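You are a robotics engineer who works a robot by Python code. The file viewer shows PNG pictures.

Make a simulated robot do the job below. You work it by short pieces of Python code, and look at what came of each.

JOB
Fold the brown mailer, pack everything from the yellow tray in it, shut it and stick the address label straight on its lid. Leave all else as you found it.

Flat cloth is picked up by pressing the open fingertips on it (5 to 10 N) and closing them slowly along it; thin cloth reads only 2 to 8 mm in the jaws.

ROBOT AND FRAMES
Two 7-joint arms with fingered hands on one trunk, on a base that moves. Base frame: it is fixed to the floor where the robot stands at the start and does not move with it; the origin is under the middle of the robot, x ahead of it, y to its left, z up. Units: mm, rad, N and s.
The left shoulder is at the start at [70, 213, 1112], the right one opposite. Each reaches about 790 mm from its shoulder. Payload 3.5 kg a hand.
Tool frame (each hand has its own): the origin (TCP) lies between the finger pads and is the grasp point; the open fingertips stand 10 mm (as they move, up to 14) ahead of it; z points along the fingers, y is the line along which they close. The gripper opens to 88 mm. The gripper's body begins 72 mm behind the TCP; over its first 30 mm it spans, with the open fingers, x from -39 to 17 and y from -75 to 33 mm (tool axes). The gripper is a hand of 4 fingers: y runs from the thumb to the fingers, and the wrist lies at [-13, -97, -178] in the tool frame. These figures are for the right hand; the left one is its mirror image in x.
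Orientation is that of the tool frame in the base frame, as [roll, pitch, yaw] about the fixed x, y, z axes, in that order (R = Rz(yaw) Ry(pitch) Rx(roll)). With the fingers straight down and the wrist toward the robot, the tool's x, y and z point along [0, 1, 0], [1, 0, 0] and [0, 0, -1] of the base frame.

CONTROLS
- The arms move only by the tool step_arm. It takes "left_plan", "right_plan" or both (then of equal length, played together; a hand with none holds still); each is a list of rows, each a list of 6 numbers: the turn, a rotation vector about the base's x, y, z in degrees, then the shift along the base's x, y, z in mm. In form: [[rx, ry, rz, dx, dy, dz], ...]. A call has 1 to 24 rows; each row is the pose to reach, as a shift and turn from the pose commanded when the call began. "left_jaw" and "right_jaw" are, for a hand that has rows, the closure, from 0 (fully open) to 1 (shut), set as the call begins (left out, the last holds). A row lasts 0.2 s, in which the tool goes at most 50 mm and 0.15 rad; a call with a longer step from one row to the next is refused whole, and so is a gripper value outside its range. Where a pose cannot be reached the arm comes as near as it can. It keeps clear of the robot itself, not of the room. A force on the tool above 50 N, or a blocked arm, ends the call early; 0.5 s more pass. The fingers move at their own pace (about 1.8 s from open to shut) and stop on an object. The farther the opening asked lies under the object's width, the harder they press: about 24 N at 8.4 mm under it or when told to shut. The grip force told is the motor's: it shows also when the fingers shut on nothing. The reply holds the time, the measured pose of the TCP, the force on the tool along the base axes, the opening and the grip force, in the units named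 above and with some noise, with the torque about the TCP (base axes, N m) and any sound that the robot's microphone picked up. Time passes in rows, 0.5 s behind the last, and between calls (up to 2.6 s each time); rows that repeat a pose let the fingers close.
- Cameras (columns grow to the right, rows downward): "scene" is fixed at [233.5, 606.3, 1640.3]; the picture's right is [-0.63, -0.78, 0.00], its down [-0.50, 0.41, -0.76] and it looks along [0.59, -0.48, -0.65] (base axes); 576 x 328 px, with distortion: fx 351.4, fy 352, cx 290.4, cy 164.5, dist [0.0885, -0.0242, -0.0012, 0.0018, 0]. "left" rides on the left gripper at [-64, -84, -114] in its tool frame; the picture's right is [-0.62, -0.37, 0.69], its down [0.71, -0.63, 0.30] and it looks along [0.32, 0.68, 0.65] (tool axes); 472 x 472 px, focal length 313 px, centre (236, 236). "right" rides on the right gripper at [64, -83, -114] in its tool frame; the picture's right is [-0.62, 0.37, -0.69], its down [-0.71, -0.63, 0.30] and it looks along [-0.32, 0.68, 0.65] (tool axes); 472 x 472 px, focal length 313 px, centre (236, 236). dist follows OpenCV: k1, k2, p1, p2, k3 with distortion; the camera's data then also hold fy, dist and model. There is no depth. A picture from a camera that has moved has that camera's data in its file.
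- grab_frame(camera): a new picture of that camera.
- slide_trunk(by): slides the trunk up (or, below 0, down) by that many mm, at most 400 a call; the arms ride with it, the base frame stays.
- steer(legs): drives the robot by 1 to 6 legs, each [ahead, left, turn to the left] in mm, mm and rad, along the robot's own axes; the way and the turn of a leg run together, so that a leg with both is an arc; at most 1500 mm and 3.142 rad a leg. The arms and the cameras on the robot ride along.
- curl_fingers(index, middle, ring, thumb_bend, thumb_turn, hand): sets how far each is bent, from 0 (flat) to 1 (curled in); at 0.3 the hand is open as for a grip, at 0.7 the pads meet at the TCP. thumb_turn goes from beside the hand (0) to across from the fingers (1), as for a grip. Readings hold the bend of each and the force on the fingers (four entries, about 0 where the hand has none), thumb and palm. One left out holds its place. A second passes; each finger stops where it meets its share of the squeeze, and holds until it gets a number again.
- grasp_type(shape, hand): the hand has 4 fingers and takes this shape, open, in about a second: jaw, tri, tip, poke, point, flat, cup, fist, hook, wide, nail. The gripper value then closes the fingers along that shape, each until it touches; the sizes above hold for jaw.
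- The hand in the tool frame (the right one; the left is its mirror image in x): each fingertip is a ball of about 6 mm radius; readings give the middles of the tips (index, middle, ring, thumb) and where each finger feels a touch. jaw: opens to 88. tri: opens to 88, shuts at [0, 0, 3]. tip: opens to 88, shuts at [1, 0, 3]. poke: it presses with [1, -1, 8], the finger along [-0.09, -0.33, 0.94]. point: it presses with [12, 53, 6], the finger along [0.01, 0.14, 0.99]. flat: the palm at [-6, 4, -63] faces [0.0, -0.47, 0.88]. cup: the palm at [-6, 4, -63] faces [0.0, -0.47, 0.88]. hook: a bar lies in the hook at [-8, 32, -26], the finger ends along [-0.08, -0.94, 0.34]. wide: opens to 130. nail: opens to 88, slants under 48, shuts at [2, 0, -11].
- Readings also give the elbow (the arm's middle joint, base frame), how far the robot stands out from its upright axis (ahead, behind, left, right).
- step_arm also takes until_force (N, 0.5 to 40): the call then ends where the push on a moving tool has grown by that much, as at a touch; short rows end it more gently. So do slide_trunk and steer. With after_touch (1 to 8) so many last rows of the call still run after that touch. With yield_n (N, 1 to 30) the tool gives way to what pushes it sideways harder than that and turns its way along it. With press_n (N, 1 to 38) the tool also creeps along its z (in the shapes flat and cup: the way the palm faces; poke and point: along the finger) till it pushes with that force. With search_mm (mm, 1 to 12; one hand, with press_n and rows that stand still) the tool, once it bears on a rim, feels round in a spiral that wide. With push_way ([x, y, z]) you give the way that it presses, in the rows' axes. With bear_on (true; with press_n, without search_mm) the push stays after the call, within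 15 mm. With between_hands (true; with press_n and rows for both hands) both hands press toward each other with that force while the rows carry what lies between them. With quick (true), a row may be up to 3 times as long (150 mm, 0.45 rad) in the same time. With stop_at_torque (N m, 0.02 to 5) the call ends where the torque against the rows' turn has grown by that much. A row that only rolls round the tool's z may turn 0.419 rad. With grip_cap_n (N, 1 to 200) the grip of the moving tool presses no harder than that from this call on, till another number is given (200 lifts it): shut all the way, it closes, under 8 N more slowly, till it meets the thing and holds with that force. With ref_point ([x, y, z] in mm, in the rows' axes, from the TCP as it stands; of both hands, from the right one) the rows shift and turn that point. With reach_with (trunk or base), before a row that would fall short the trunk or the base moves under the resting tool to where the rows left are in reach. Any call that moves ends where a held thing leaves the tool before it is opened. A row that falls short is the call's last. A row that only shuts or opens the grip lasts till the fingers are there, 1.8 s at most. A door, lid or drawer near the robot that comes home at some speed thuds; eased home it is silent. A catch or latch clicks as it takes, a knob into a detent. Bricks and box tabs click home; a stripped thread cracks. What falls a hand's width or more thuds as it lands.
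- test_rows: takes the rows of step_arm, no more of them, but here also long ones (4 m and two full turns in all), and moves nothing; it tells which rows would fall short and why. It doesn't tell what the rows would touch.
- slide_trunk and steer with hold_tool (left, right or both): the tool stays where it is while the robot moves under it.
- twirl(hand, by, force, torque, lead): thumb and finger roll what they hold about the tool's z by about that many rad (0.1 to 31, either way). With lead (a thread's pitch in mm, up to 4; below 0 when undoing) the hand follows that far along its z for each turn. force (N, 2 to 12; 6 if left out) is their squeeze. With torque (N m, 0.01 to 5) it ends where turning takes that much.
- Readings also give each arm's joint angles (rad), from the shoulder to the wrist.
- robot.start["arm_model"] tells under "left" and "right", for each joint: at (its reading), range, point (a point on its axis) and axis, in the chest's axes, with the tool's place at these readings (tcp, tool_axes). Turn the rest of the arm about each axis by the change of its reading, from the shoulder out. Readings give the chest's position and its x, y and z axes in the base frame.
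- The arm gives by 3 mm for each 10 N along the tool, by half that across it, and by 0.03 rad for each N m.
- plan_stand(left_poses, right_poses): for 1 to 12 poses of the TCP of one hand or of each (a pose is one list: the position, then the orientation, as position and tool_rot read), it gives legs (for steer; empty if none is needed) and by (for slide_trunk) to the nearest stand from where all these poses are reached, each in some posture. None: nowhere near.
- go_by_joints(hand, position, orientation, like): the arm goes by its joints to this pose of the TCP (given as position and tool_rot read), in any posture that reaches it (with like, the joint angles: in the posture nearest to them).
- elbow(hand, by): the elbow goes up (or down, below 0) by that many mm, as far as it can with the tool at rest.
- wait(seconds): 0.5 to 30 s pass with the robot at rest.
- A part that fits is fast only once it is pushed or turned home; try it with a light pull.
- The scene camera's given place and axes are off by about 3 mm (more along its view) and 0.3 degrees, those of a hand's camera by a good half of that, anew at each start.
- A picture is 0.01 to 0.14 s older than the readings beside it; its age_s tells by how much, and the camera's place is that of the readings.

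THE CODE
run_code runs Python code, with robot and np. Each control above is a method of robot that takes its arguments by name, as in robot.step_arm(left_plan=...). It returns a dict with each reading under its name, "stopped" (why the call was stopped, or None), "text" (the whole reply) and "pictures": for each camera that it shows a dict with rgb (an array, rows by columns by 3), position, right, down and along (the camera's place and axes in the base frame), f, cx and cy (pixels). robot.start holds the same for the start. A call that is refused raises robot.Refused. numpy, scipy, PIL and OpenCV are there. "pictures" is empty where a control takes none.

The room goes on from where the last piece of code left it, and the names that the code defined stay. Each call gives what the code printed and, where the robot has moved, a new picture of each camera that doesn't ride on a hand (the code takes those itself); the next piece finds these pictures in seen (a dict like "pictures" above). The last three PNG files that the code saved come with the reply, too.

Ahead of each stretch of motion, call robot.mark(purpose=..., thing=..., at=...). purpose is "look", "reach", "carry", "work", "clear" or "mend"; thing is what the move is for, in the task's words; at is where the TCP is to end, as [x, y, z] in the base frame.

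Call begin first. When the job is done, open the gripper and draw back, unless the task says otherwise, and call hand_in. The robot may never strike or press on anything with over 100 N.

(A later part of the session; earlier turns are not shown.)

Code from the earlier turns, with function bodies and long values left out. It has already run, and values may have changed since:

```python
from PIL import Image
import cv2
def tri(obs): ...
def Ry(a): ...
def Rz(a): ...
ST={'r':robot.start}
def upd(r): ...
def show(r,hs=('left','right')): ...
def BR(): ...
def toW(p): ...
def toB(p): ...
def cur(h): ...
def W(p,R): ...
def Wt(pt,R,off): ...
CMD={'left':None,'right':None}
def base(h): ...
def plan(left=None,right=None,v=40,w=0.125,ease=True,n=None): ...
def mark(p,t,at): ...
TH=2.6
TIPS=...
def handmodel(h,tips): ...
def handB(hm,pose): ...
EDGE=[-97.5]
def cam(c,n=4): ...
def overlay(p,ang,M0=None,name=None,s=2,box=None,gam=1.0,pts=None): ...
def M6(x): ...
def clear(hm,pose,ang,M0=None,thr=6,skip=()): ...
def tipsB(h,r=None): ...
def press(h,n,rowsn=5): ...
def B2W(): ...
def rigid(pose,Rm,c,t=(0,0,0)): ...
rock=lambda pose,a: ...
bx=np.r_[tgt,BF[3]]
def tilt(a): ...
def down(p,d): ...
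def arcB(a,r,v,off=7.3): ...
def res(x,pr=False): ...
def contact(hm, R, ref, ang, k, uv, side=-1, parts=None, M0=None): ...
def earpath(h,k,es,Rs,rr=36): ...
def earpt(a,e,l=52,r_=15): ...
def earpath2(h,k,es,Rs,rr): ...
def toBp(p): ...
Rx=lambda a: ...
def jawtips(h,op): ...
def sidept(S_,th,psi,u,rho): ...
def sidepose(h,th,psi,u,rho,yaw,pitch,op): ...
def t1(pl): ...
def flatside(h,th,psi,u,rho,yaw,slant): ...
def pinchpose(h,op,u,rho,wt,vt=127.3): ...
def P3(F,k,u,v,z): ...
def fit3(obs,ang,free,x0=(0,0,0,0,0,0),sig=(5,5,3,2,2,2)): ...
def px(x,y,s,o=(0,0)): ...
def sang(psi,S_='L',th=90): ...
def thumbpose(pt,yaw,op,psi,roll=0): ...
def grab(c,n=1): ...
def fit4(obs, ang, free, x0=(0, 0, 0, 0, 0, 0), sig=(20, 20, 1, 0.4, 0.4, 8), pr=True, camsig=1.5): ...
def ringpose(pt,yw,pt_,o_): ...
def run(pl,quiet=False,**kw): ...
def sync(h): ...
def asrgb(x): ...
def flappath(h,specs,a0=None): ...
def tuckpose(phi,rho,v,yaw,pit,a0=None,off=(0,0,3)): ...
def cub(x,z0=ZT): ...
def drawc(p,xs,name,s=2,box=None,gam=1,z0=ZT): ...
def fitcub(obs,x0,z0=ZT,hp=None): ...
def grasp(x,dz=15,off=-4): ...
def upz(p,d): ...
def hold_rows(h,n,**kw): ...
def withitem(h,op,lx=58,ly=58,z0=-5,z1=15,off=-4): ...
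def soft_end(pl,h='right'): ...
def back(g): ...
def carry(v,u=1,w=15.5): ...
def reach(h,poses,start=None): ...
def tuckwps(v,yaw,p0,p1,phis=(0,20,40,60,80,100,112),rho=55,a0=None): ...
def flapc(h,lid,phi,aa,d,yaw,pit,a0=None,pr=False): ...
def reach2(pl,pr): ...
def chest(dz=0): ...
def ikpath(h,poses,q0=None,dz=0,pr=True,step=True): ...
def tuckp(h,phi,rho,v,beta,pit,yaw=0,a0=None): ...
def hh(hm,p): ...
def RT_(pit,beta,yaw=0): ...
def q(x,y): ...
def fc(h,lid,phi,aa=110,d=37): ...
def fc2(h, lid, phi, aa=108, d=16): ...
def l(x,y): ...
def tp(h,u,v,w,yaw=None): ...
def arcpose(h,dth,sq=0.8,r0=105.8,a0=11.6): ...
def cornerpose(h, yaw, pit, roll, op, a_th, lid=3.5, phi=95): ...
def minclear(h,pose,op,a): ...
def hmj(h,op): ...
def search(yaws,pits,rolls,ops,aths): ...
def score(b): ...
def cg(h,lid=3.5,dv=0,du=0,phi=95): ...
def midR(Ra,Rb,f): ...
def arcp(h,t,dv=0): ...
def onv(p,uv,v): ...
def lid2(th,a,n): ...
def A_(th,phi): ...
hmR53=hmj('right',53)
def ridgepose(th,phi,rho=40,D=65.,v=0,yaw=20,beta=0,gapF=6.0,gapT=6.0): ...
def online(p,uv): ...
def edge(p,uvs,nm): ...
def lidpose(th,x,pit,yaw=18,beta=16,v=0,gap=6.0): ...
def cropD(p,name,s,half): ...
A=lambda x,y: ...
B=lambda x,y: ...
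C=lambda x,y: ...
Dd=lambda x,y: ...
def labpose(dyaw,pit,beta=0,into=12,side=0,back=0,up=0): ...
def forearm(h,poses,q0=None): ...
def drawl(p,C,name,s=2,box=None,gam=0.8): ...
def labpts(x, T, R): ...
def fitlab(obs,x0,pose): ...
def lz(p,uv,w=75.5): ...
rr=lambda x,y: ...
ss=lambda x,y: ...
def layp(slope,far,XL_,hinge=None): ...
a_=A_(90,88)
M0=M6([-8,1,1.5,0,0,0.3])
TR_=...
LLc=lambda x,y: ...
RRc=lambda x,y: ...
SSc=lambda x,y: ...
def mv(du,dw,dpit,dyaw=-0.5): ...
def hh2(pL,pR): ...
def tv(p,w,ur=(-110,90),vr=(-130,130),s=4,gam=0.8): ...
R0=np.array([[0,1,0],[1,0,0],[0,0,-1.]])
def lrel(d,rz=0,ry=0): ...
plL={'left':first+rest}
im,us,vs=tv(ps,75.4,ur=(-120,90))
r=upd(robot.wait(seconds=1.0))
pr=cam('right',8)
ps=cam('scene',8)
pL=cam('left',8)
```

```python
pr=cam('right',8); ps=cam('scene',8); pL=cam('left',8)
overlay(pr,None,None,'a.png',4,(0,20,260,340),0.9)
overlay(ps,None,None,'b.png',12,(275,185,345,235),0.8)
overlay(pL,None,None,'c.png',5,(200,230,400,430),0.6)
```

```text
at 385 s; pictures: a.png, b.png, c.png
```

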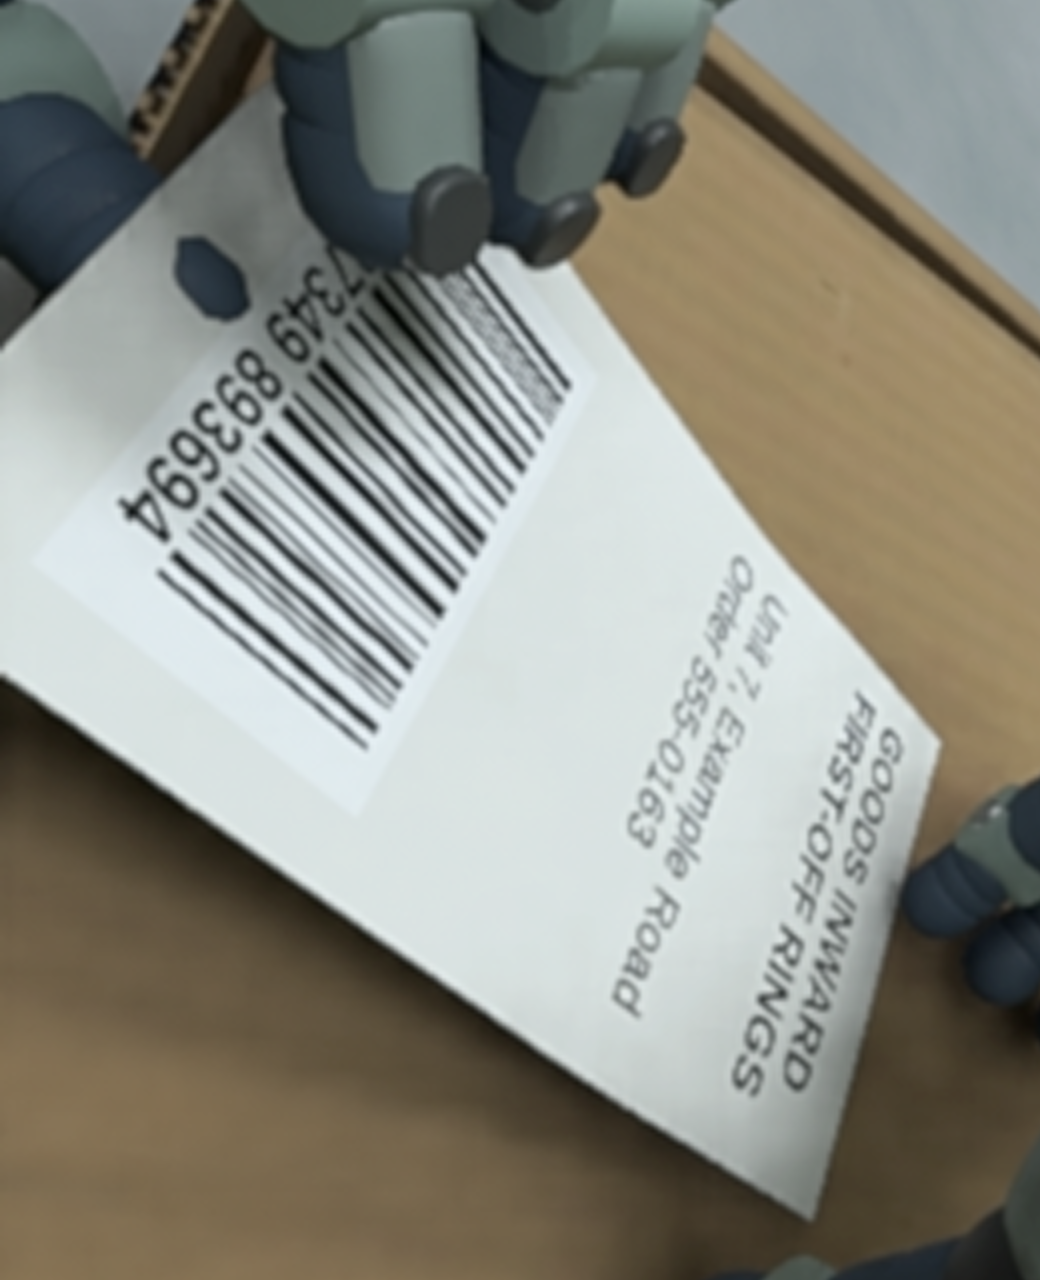

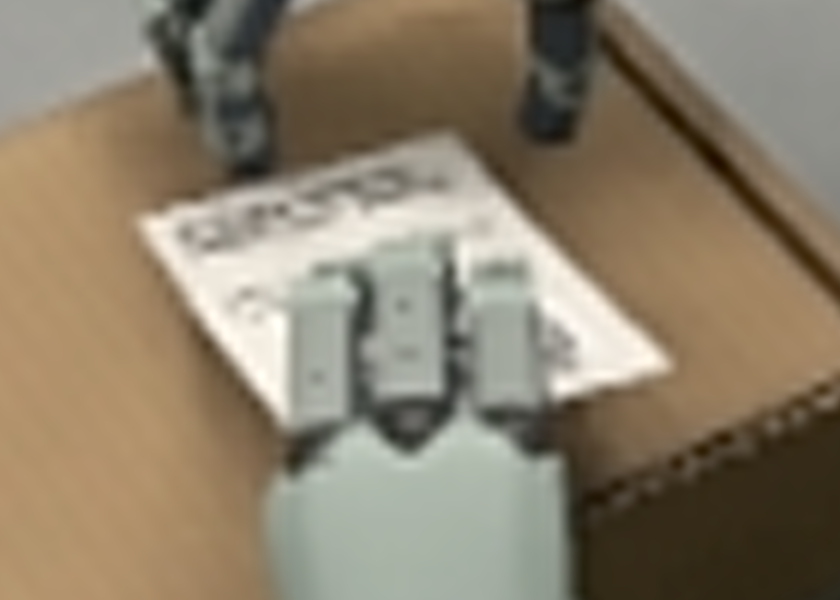

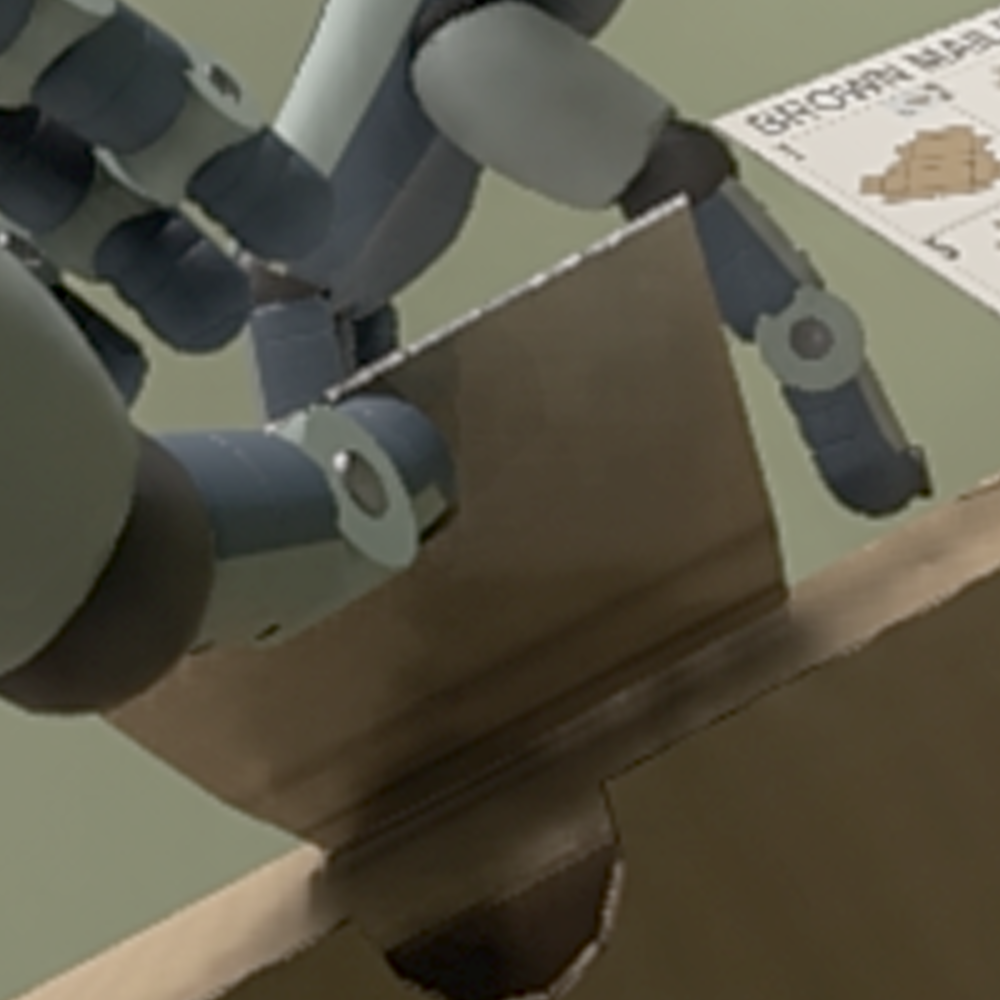

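```python
oR=(0,20); oS=(275,185); oL=(200,230)
FLc=tri([(pr,px(943,743,4,oR)),(ps,px(134,219,12,oS))]); FRc=tri([(pr,px(813,1222,4,oR)),(ps,px(451,128,12,oS))]); NRc=tri([(pL,px(686,197,5,oL)),(ps,px(678,368,12,oS))])
for n,x in (('FL',FLc),('FR',FRc),('NR',NRc)): print(n,toB(x[0]).round(1),np.round(x[1],1))
print('lz',lz(pr,px(943,743,4,oR),75.6),lz(pr,px(813,1222,4,oR),75.6))
print(np.linalg.norm(FRc[0]-NRc[0]),np.linalg.norm(FRc[0]-FLc[0]))
print(tipsB('left').round(1), toB(cur('left')[0]), (BR().T@cur('left')[1]).round(3))
im,us,vs=tv(pr,75.4,ur=(-120,90)); Image.fromarray(im).save('a.png')
im,us,vs=tv(ps,75.4,ur=(-120,90)); Image.fromarray(im).save('b.png')
print(EDGE,TH)
```

```text
FL [24.5 14.7 73.8] [0.5 0.5]
FR [  9.6 -60.3  75.2] [0.9 0.9]
NR [-97.5 -39.  111.3] [0.6 0.6]
lz [22.4 13.2] [  8.2 -60.5]
114.9742973970251 76.5405946855713
[[-78.3 -11.6 133. ]
 [-69.    1.1 129.2]
 [-65.1  13.6 128.7]
 [-86.4  -6.5 103.3]] [-81.87  -5.35 119.5 ] [[ 0.56  0.32  0.77]
 [ 0.81 -0.02 -0.58]
 [-0.17  0.95 -0.27]]
[-95.5] 2.6
at 385 s; pictures: a.png, b.png
```

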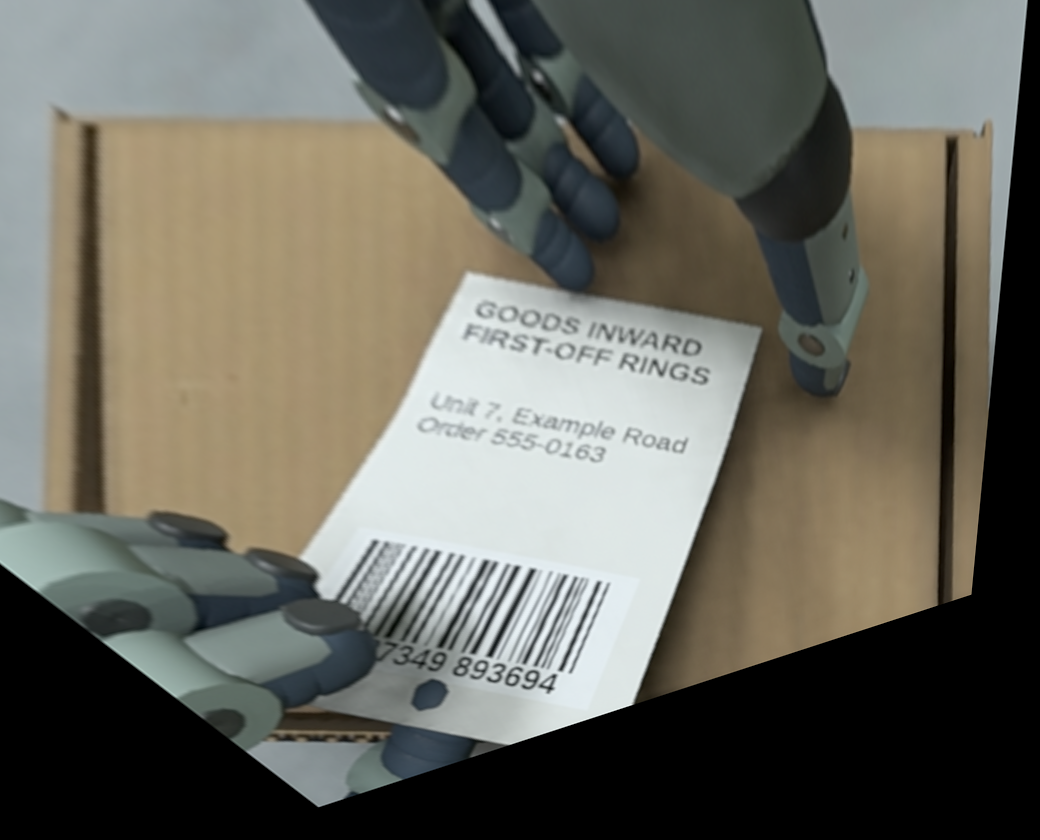

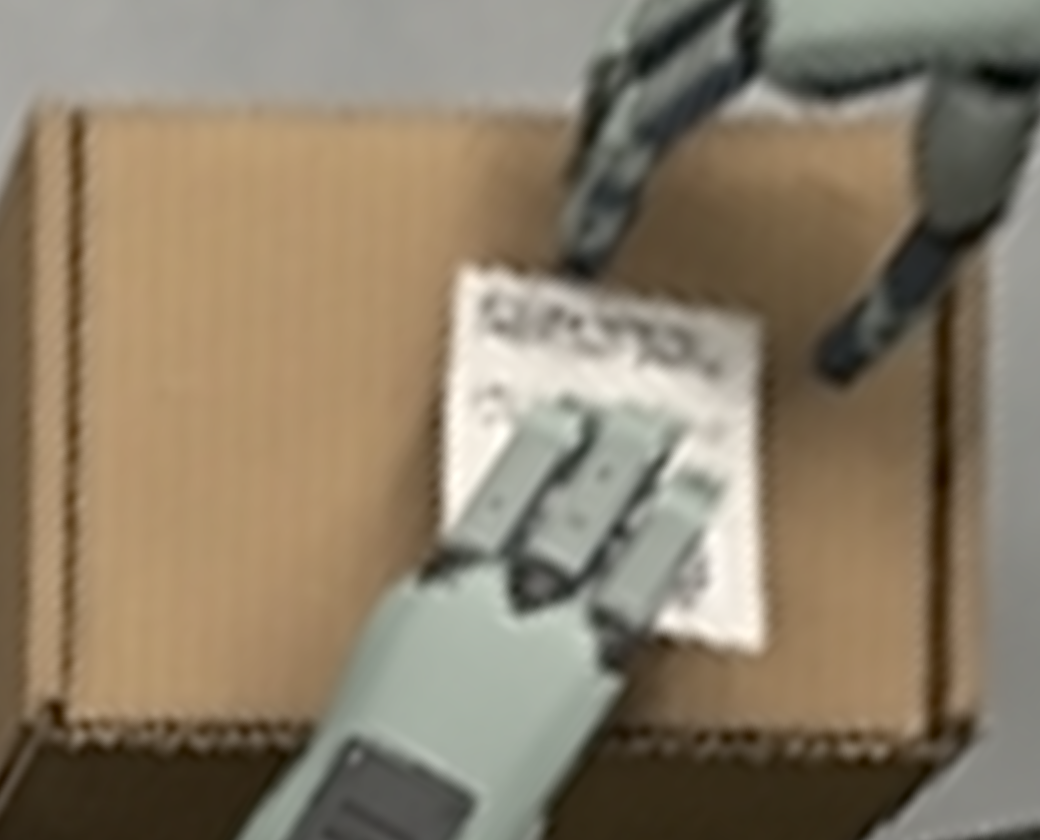

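```python
print(TIPS)
# label frame (near segment) in the left tool frame
NRw,FRw,FLw=NRc[0],FRc[0],FLc[0]
aw=(FRw-NRw)/np.linalg.norm(FRw-NRw); bw=FLw-FRw; bw[2]=0.0; bw-=aw*(bw@aw); bw/=np.linalg.norm(bw); nw=np.cross(aw,bw)
H2w=NRw+38.3*bw+38.3*aw   # middle of hinge 2
pc,Rc=base('left'); pm,Rm=cur('left')
LABt=(Rm.T@(H2w-pm), Rm.T@np.c_[aw,bw,nw]); print(LABt[0].round(1),LABt[1].round(3))
bx_old=bx.copy()
c_new=toW([-7.7,1.3,0]); bx[:2]=c_new[:2]; bx[3]+=np.radians(-0.95)
print(bx)
TR_=toW([[-64.5,17.8,74.3],[-64.5,-59.2,74.3],[50,-59.2,75.3],[50,17.8,75.3]])
def Lpose(h2,theta,yaw=0.3):
    Rl=Rz(yaw)@Ry(theta); Rt=Rl@LABt[1].T
    return W(np.array(h2,float)-Rt@LABt[0],Rt)
im,us,vs=tv(ps,75.4,ur=(-120,90)); 
for u in (69,-81): cv2.line(im,(0,int((90-u)*4)),(im.shape[1],int((90-u)*4)),(255,0,255),1)
for v in (110,-108): cv2.line(im,(int((130-v)*4),0),(int((130-v)*4),im.shape[0]),(255,0,255),1)
Image.fromarray(im).save('a.png')
for dz in (0,60,120,150):
  for th in (40,50,60):
    print(dz,th,end=' '); ikpath('left',[base('left'),Lpose([-26.5,-20.7,76],th)][1:],dz=dz)
```

```text
{'flat': [[10.1, 81.2, -20.6], [-9.4, 88.7, -16.7], [-26.7, 81.9, -19.7], [34.0, 48.2, -39.2]], 'jaw': [[5, 49, 2], [-9, 50, 3], [-23, 50, 0], [0, -50, 1]], 'shut': [[5, 6, 3], [-9, 6, 3], [-23, 6, 0], [0, -7, 3]]}
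[ 16.3 -10.3  28.3] [[ 0.42  0.9  -0.04]
 [ 0.    0.05  1.  ]
 [ 0.91 -0.42  0.02]]
[708.61 192.99 883.    -0.15]
0 40 [-45. -23. 105.] [ 0.79  0.79  1.58  2.51 -0.99  0.75 -2.52] err 10.0 margin 0.00 elbow [446. 543. 954.]
0 50 [-39. -23. 108.] [ 1.24  0.87  1.38  2.51 -0.65  1.03 -1.91] err 11.7 margin 0.00 elbow [ 480.  563. 1039.]
0 60 [-34. -23. 109.] [ 1.97  0.77  1.14  2.51  0.45  1.   -0.44] err 0.1 margin 0.00 elbow [ 499.  545. 1193.]
60 40 [-45. -23. 105.] [ 0.79  0.79  1.36  2.41 -1.12  0.56 -2.52] err 0.0 margin 0.10 elbow [ 441.  542. 1009.]
60 50 [-39. -23. 108.] [ 1.    0.81  1.3   2.45 -1.01  0.85 -2.29] err 0.0 margin 0.06 elbow [ 468.  549. 1047.]
60 60 [-34. -23. 109.] [ 1.44  0.87  1.18  2.45 -0.34  1.04 -1.44] err 0.0 margin 0.06 elbow [ 489.  564. 1135.]
120 40 [-45. -23. 105.] [ 0.71  0.76  1.31  2.23 -1.13  0.4  -2.43] err 0.0 margin 0.28 elbow [ 430.  536. 1053.]
120 50 [-39. -23. 108.] [ 0.88  0.78  1.25  2.3  -1.04  0.67 -2.28] err 0.0 margin 0.21 elbow [ 454.  542. 1082.]
120 60 [-34. -23. 109.] [ 1.13  0.82  1.19  2.34 -0.73  0.9  -1.87] err 0.0 margin 0.18 elbow [ 478.  553. 1130.]
150 40 [-45. -23. 105.] [ 0.67  0.74  1.3   2.13 -1.13  0.33 -2.38] err 0.0 margin 0.34 elbow [ 425.  530. 1074.]
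150 50 [-39. -23. 108.] [ 0.83  0.76  1.23  2.21 -1.04  0.59 -2.25] err 0.0 margin 0.30 elbow [ 449.  538. 1101.]
150 60 [-34. -23. 109.] [ 1.04  0.79  1.18  2.26 -0.8   0.82 -1.94] err 0.0 margin 0.25 elbow [ 473.  547. 1141.]
at 385 s; pictures: a.png
```

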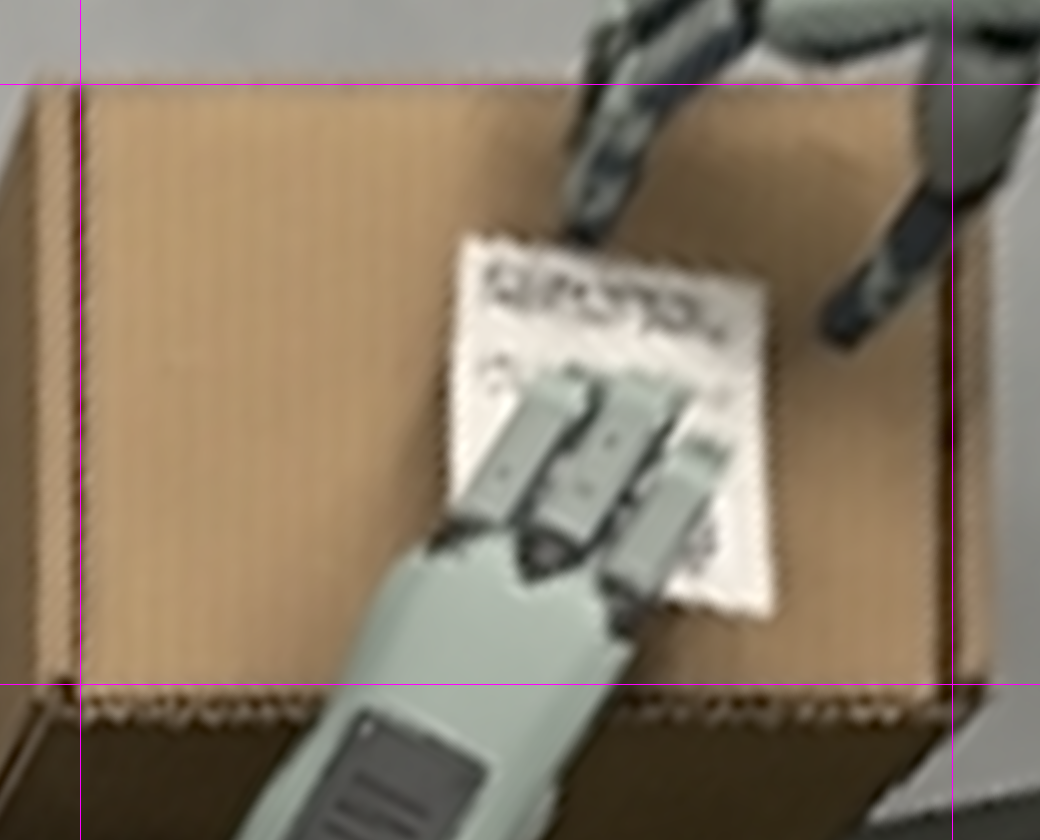

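```python
TF=np.array(TIPS['flat']); hmRf=handmodel('right','flat'); hmL16=hmj('left',20)
def hh3(pL,pR,hl=None,hr=None):
    hl=hl or hmL16; hr=hr or hmRf
    A1=handB(hl,pL);B1=handB(hr,pR); D=np.linalg.norm(A1[:,None]-B1[None],axis=2)-hl[1][:,None]-hr[1][None]; i,j=np.unravel_index(D.argmin(),D.shape); return '%.0f %s-%s'%(D.min(),hl[2][i],hr[2][j])
def oriF(yaw,pit,roll): return Rz(yaw)@Rx(roll)@Ry(-pit)@R0
for yaw in (85,95,105):
  for roll in (-9,):
    R=oriF(yaw,4,roll); P=Wt([22,-20,81],R,TF[1])
    print(yaw,roll,toB(P[0]+TF@P[1].T).round(0).tolist(),hh3(Lpose([-26.5,-20.7,76],50),P),clear(hmRf,P,a_,M0,thr=6))
    ikpath('right',[base('right'),P][1:],dz=120)
for th in (40,45,50,55):
    P=Lpose([-26.5,-20.7,76],th); print(th,clear(hmL16,P,a_,M0,thr=16),toB(P[0]+np.array(ST['r']['left_fingertips'])@P[1].T).round(0).tolist())
```

```text
85 -9 [[2.0, -26.0, 81.0], [22.0, -20.0, 81.0], [38.0, -28.0, 86.0], [-27.0, -58.0, 94.0]] 23 index-index ['lid:middle -2@(200,-21)']
[   9. -106.   57.] [ 1.97  0.58  0.66  1.99  0.11  0.08 -1.64] err 0.0 margin 0.52 elbow [ 576. -212. 1313.]
95 -9 [[3.0, -29.0, 81.0], [22.0, -20.0, 81.0], [39.0, -26.0, 86.0], [-20.0, -66.0, 94.0]] 28 index-index ['lid:middle -2@(200,-21)']
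[  24. -107.   57.] [ 1.96  0.56  0.65  1.86  0.07 -0.15 -1.77] err 0.0 margin 0.65 elbow [ 579. -207. 1311.]
105 -9 [[5.0, -33.0, 81.0], [22.0, -20.0, 81.0], [40.0, -22.0, 86.0], [-12.0, -72.0, 94.0]] 31 middle-index ['lid:middle -2@(200,-21)']
[  39. -106.   57.] [ 1.94  0.51  0.63  1.71  0.04 -0.37 -1.89] err 0.0 margin 0.80 elbow [ 587. -193. 1308.]
40 ['lid:thumb 7@(275,-26)', 'tuck:thumb 15@(278,-21)'] [[-35.0, -28.0, 116.0], [-31.0, -14.0, 110.0], [-29.0, -1.0, 109.0], [-55.0, -25.0, 91.0]]
45 ['lid:thumb 10@(273,-26)'] [[-32.0, -28.0, 116.0], [-28.0, -14.0, 110.0], [-27.0, -1.0, 109.0], [-53.0, -25.0, 94.0]]
50 ['lid:thumb 12@(272,-26)'] [[-28.0, -28.0, 117.0], [-25.0, -14.0, 110.0], [-24.0, -1.0, 109.0], [-51.0, -25.0, 96.0]]
55 ['lid:thumb 14@(270,-26)'] [[-25.0, -28.0, 117.0], [-22.0, -14.0, 110.0], [-21.0, -1.0, 108.0], [-50.0, -25.0, 98.0]]
at 385 s; pictures: none, as the robot has not moved
```

```python
pl_,_=cur('left')
mark('mend','address label: lift it off the lid to lay it anew',pl_+[0,0,40])
r=upd(robot.slide_trunk(by=40)); CMD['left']=None; CMD['right']=None; show(r)
pr=cam('right',4); pL=cam('left',4); ps=cam('scene',4)
drawl(pr,TR_,'a.png',s=2); drawl(ps,TR_,'b.png',s=8,box=(235,155,360,275)); drawl(pL,TR_,'c.png',s=2)
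print(r['text'])
```

```text
t 385.7 stopped None
  left pos [ 633.5  197.3 1042.5] box [-74.95  -6.6  159.5 ] F [-0.7, -0.5, -0.2] T [-0.03, 0.02, 0.0] w 15.7 ff [0.0, 0.0, 0.0, 0.1, 0.6, 0.1] q [ 0.95  0.99  1.2   2.47 -1.08  0.07 -2.43]
  right pos [ 720.8  144.4 1004.1] box [ 19.08 -46.32 121.1 ] F [0.3, 0.5, -0.1] T [0.0, 0.0, -0.04] w 56.0 ff [0.0, 0.0, 0.0, 0.0, 0.1, 0.0] q [ 2.31  0.36  0.91  1.9   0.52 -0.16 -0.83]
clock: 385.7
left_position: [633.5, 197.3, 1042.5]
left_tool_rot: [1.849, 0.178, 0.84]
left_ft_force: [-0.7, -0.5, -0.2]
left_wrist_torque: [-0.03, 0.02, 0.0]
left_gripper_width: 15.7
left_grasp_force: 0.1
left_shape: jaw
left_bend: [0.63, 0.63, 0.63, 0.62, 1.0]
left_finger forces: [0.0, 0.0, 0.0, 0.1, 0.6, 0.1]
left_fingertips: [[-5.4, 14.0, 2.8], [10.7, 13.2, 3.5], [23.1, 13.8, -0.7], [0.3, -17.2, 2.8]]
left_touch: [-, -, -, [0.2, -12.0, 4.6]]
left_joint angles: [0.949, 0.995, 1.201, 2.468, -1.08, 0.066, -2.429]
left_elbow: [425.4, 583.8, 1041.7]
right_position: [720.8, 144.4, 1004.1]
right_tool_rot: [-3.08, 0.007, 2.525]
right_ft_force: [0.3, 0.5, -0.1]
right_wrist_torque: [0.0, 0.0, -0.04]
right_gripper_width: 56.0
right_grasp_force: 0.0
right_shape: jaw
right_bend: [0.46, 0.45, 0.46, 0.44, 0.99]
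right_finger forces: [0.0, 0.0, 0.0, 0.0, 0.1, 0.0]
right_fingertips: [[5.4, 32.0, 2.4], [-8.8, 33.0, 3.0], [-24.1, 33.0, 0.7], [0.2, -33.6, 3.1]]
right_joint angles: [2.309, 0.36, 0.908, 1.899, 0.524, -0.164, -0.831]
right_elbow: [551.9, -148.6, 1331.4]
trunk travel left (down, up): [-718.0, 122.0]
robot x, y, heading: [241.9, 130.5, 0.064]
stands out: [541.0, 265.0, 515.0, 364.0]
chest position: [242.8, 127.4, 1152.9]
chest axes: [[0.998, 0.0631, -0.0032], [-0.0631, 0.998, -0.0007], [0.0031, 0.0009, 1.0]]
at 387 s; pictures: scene, a.png, b.png, c.png
```

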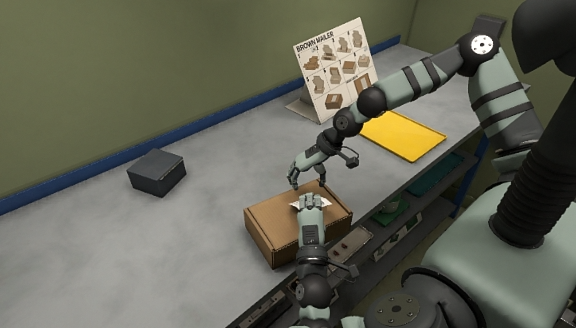

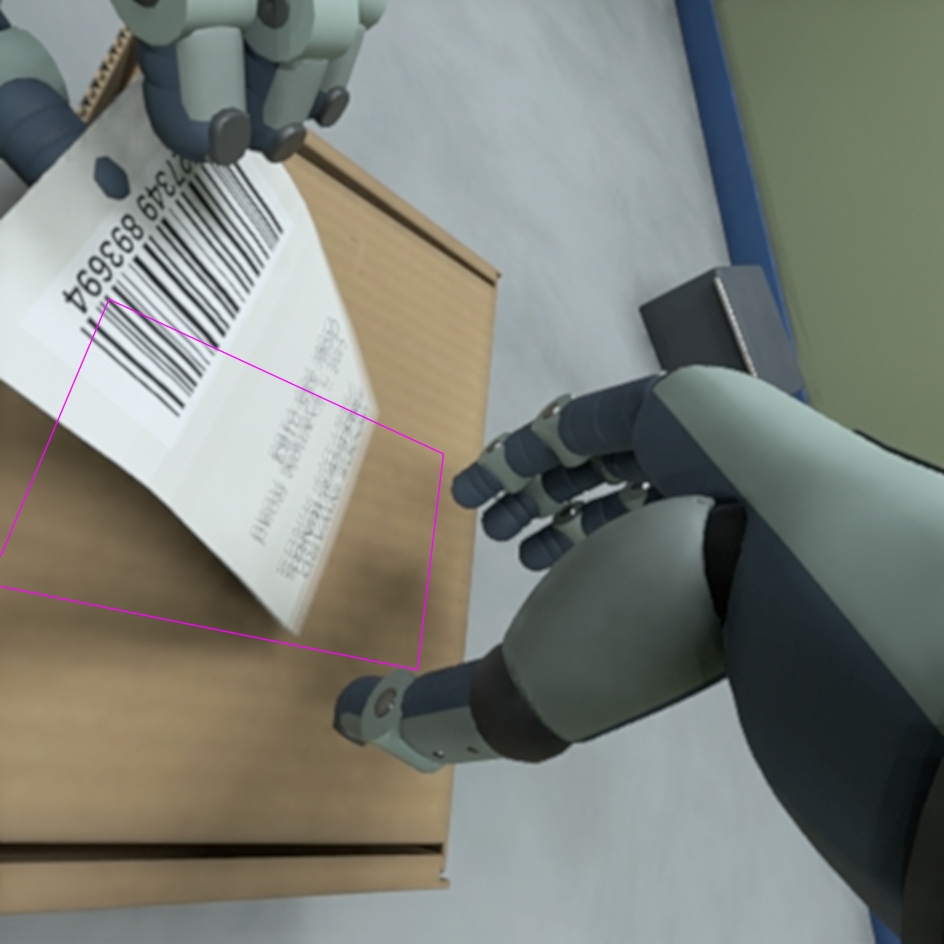

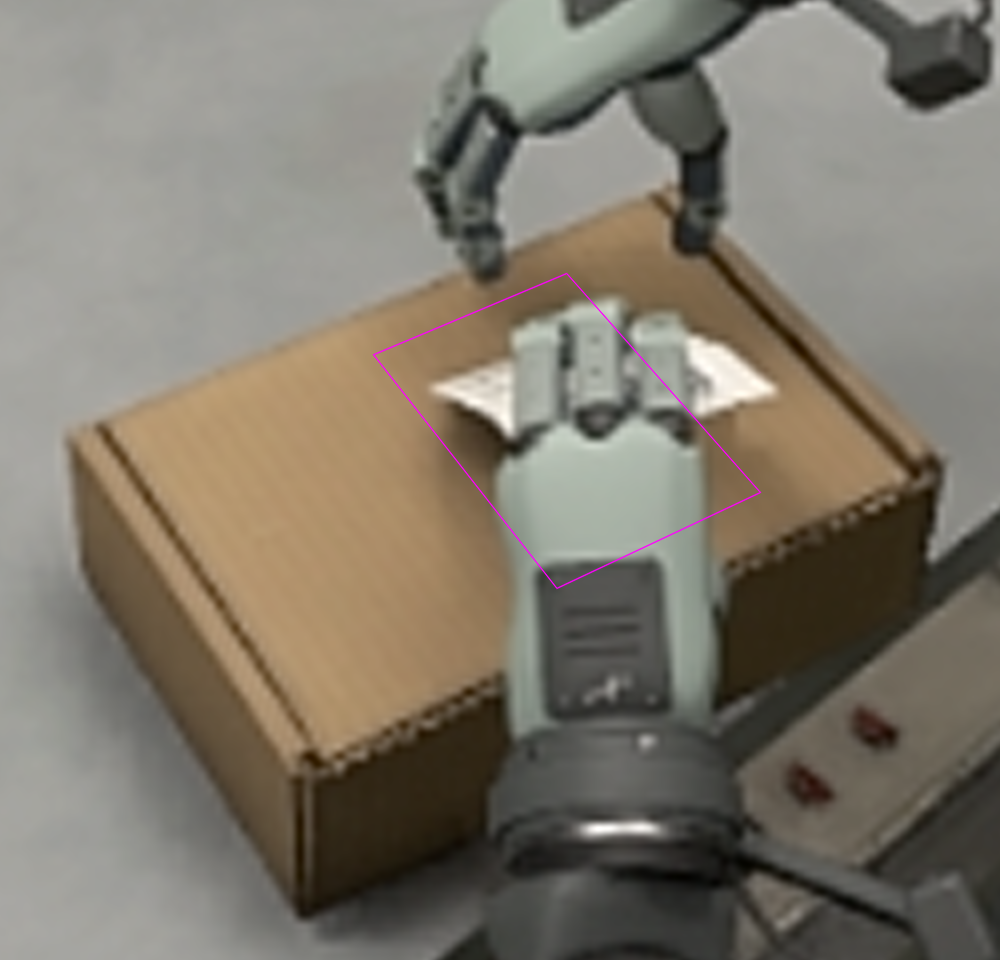

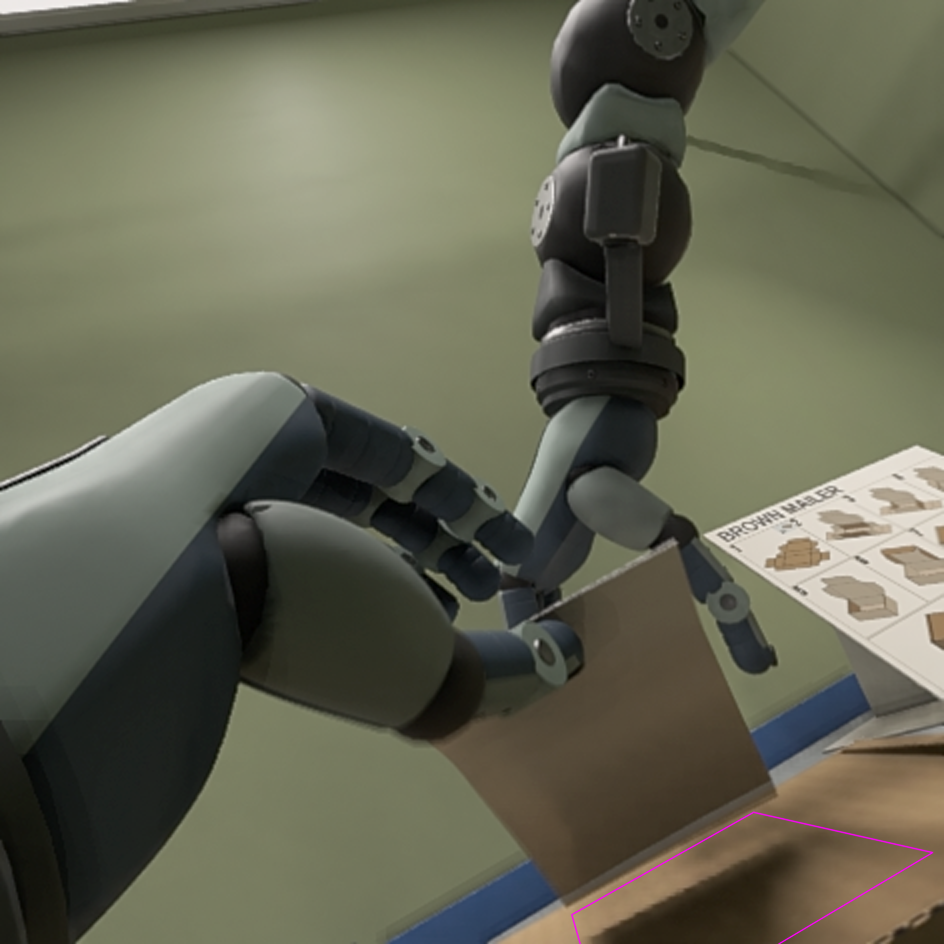

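```python
mark('mend','address label: make room for the left arm',cur('left')[0])
r=upd(robot.slide_trunk(by=80,hold_tool='both')); CMD['left']=None; CMD['right']=None; show(r)
pr=cam('right',1); pL=cam('left',1); ps=cam('scene',2)
drawl(pr,TR_,'a.png',s=2); drawl(ps,TR_,'b.png',s=8,box=(235,155,360,275)); drawl(pL,TR_,'c.png',s=2)
```

```text
t 388.6 stopped None
  left pos [ 634.   196.  1041.7] box [-74.26  -7.81 158.7 ] F [0.1, -0.2, -0.4] T [0.0, 0.01, -0.02] w 18.7 ff [0.0, 0.0, 0.0, 0.0, 0.7, 0.0] q [ 0.81  0.9   1.15  2.22 -1.18 -0.12 -2.37]
  right pos [ 720.5  144.  1004.2] box [ 18.84 -46.76 121.2 ] F [0.2, 0.7, 0.4] T [-0.02, -0.02, -0.01] w 56.0 ff [0.0, 0.0, 0.0, 0.1, 0.1, 0.0] q [ 2.13  0.33  0.84  1.9   0.44  0.02 -0.9 ]
at 389 s; pictures: scene, a.png, b.png, c.png
```

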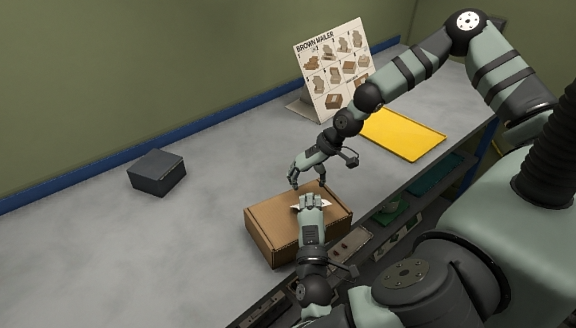

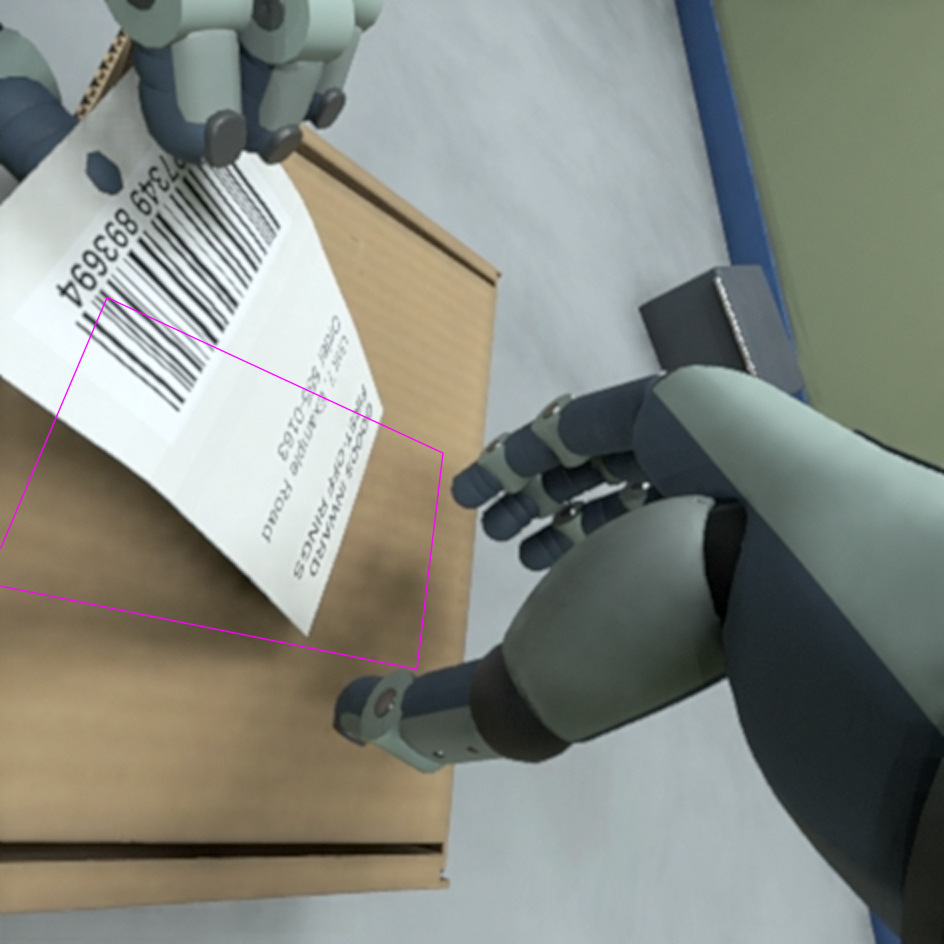

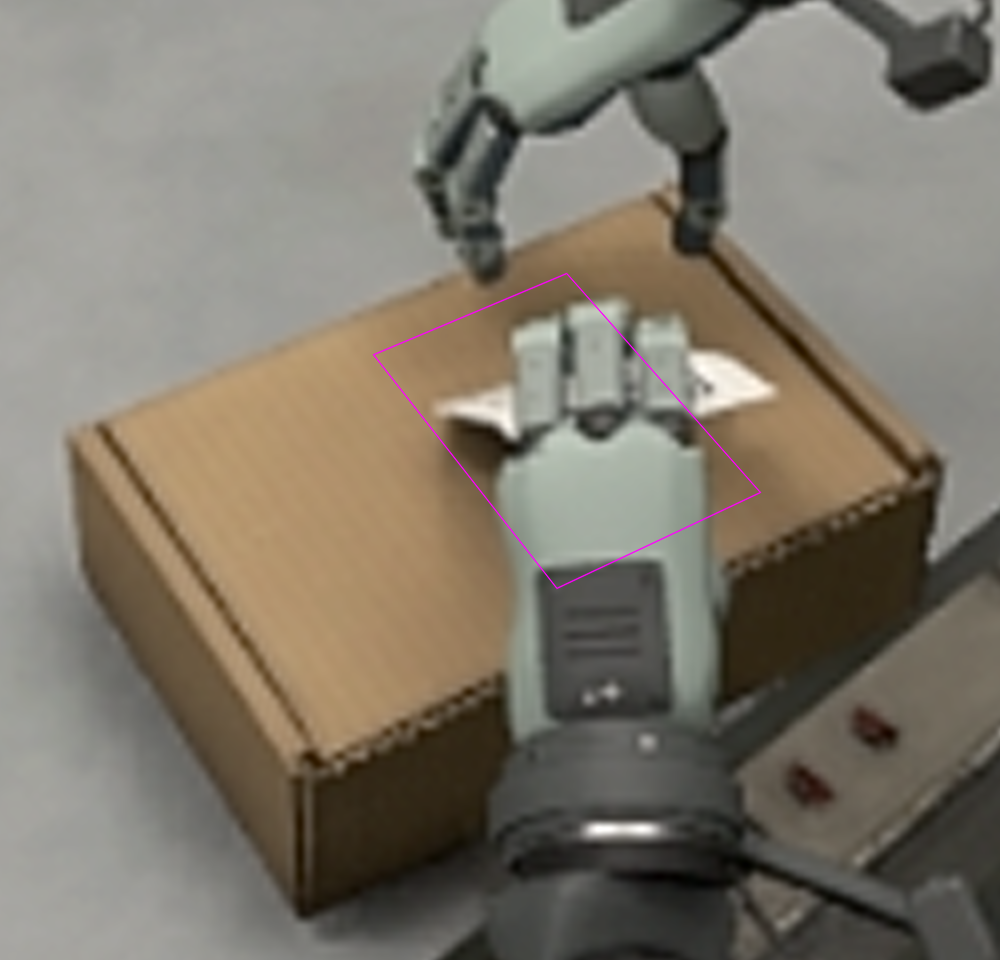

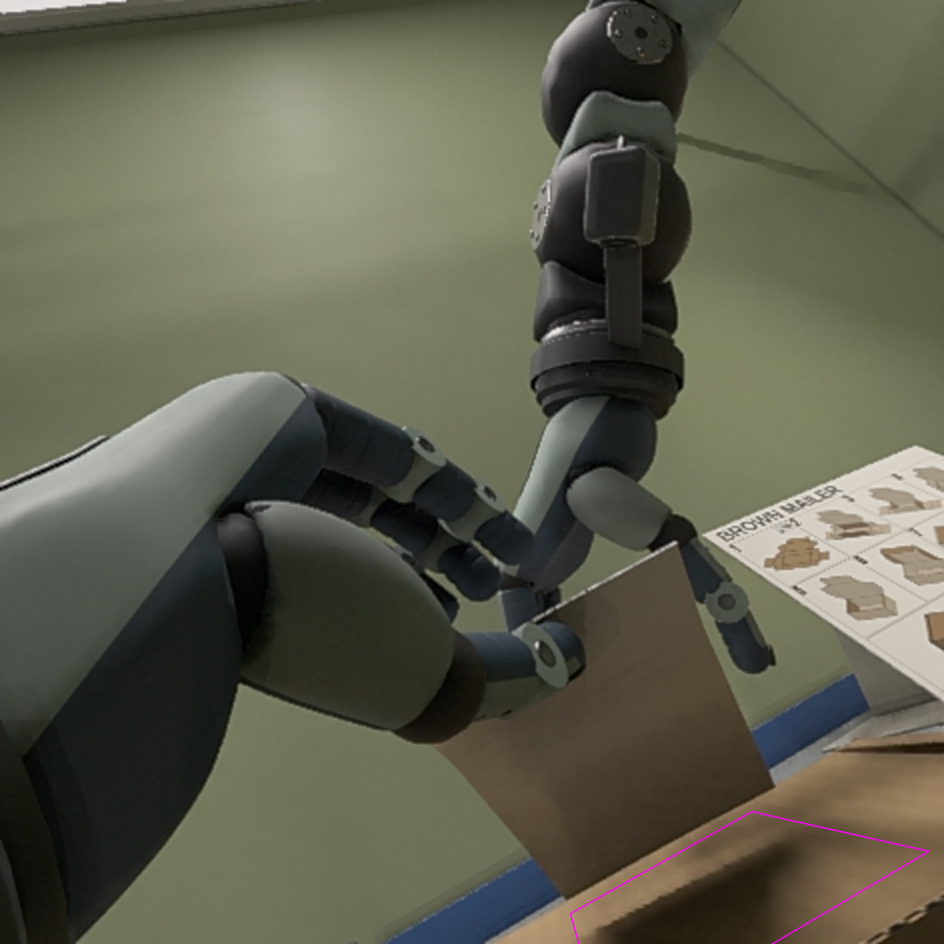

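```python
FLh=tri([(pr,l(383,411)),(pL,l(567,898))]); FRh=tri([(pr,l(306,635)),(pL,l(774,787))])
print(toB(FLh[0]),FLh[1],toB(FRh[0]),FRh[1])
pm,Rm=cur('left'); h2=toB(pm+Rm@LABt[0]); Rl=BR().T@Rm@LABt[1]; print(h2,Rl.round(3))
fm=toB((FLh[0]+FRh[0])/2); d=fm-h2; print(d, np.hypot(d[0],d[1]), np.degrees(np.arctan2(d[1],d[0])), np.degrees(np.arctan2(*(toB(FRh[0])-toB(FLh[0]))[[0,1]]*[1,-1])))
```

```text
[16.53 15.89 85.33] [0.3608419660892772, 0.3608419660894834] [  4.77 -58.13  86.  ] [0.1969908453664838, 0.19699084536662398]
[-46.77 -10.63 138.42] [[ 0.93  0.18  0.31]
 [-0.17  0.98 -0.06]
 [-0.32 -0.    0.95]]
[ 57.42 -10.49 -52.76] 58.373653402545585 -10.351563187650555 -9.03396836899186
at 389 s; pictures: none, as the robot has not moved
```

```python
RF=oriF(95,4,-9)
def Rflat(mid): return Wt(mid,RF,TF[1])
Lh=Lpose([-8,-20.7,138.5],18.3,0.0); Rp=Rflat([26,-32,150])
pl=plan(left=[Lh],right=[Rp],v=14,w=0.1)
print(t1(pl),[hh3(a,b,hr=hmR53) for a,b in zip(pl['left'],pl['right'])], hh3(Lh,Rp))
print(toB(Rp[0]+TF@Rp[1].T).round(0), toB(Rp[0]))
ikpath('left',[Lh,Lpose([-16,-20.7,113.5],25),Lpose([-26.3,-20.7,76],50)])
```

```text
(8, 'every row is in reach') ['62 index-thumb1', '61 middle-index1', '58 middle-index1', '56 index-index1', '55 index-index1', '55 index-index1', '57 index-index1', '59 index-index1'] 32 index-index
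[[  7. -41. 150.]
 [ 26. -32. 150.]
 [ 43. -38. 155.]
 [-16. -78. 163.]] [  27.92 -119.48  125.96]
[-36. -23. 159.] [ 0.62  0.72  1.42  2.14 -1.17  0.03 -2.55] err 0.0 margin 0.30 elbow [ 422.  527. 1035.]
[-41. -23. 137.] [ 0.56  0.74  1.47  2.18 -1.11  0.11 -2.55] err 0.0 margin 0.34 elbow [ 408.  530. 1030.]
[-39. -23. 108.] [ 0.71  0.8   1.47  2.32 -0.92  0.65 -2.33] err 0.0 margin 0.20 elbow [ 429.  545. 1059.]
at 389 s; pictures: scene
```

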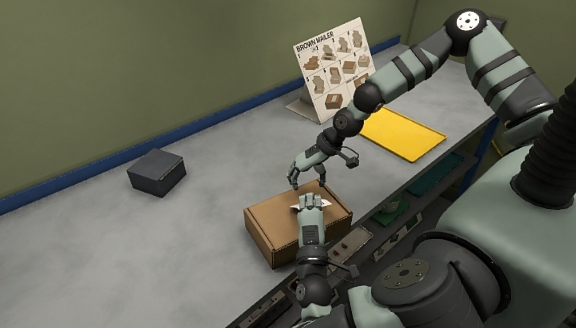

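```python
mark('mend','address label: square it over the lid again',Lh[0])
r=run(pl)
mark('reach','address label: flatten the right hand to press it',Rp[0])
r=upd(robot.grasp_type(shape='flat',hand='right')); show(r); print(r['right_fingertips'],tipsB('right').round(1))
pr=cam('right',1); pL=cam('left',1); ps=cam('scene',2)
drawl(pr,TR_,'a.png',s=2); drawl(ps,TR_,'b.png',s=8,box=(235,155,360,275)); drawl(pL,TR_,'c.png',s=2)
```

```text
t 391.6 stopped None
  left pos [ 670.8  176.3 1041.8] box [-35.   -21.99 158.8 ] F [-0.2, 0.1, 0.8] T [0.0, -0.02, 0.0] w 18.6 ff [0.0, 0.0, 0.0, 0.0, 0.7, 0.0] q [ 0.71  0.71  1.29  2.14 -1.26  0.04 -2.54]
  right pos [ 719.1   70.1 1009.9] box [  28.14 -120.09  126.9 ] F [1.1, -0.1, -0.4] T [0.01, 0.01, -0.02] w 56.0 ff [0.0, 0.0, 0.0, 0.1, 0.0, 0.0] q [ 2.18  0.62  0.64  1.95  0.15 -0.26 -1.7 ]
  TEXT: left joints allow a turn about the tool's z of: [1.222, -1.047] | right joints allow a turn about the tool's z of: [5.061, -1.92]
  err left [0.58 0.92 0.07] [ 0.11 -0.09  0.03]
  err right [ 0.22 -0.6   0.94] [-0.22  0.3   0.15]
t 392.5 stopped None
  left pos [ 670.8  176.2 1041.7] box [-34.99 -22.09 158.7 ] F [-0.3, 0.0, 0.0] T [0.01, -0.01, -0.01] w 15.3 ff [0.0, 0.0, 0.0, 0.0, 0.8, 0.0] q [ 0.71  0.71  1.29  2.14 -1.26  0.04 -2.54]
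  right pos [ 719.1   70.1 1009.9] box [  28.14 -120.09  126.9 ] F [0.4, -0.6, 0.1] T [0.01, -0.01, 0.01] w 80.5 ff [0.1, 0.0, 0.0, 0.0, 0.0, 0.0] q [ 2.18  0.62  0.64  1.95  0.15 -0.26 -1.7 ]
[[9.4, 77.4, -16.5], [-9.0, 88.5, -14.4], [-26.6, 79.4, -17.8], [39.9, 44.1, -38.1]] [[  8.8 -45.4 146.8]
 [ 26.1 -32.6 148.2]
 [ 43.8 -40.3 153.6]
 [-21.1 -82.9 161.3]]
at 393 s; pictures: scene, a.png, b.png, c.png
```

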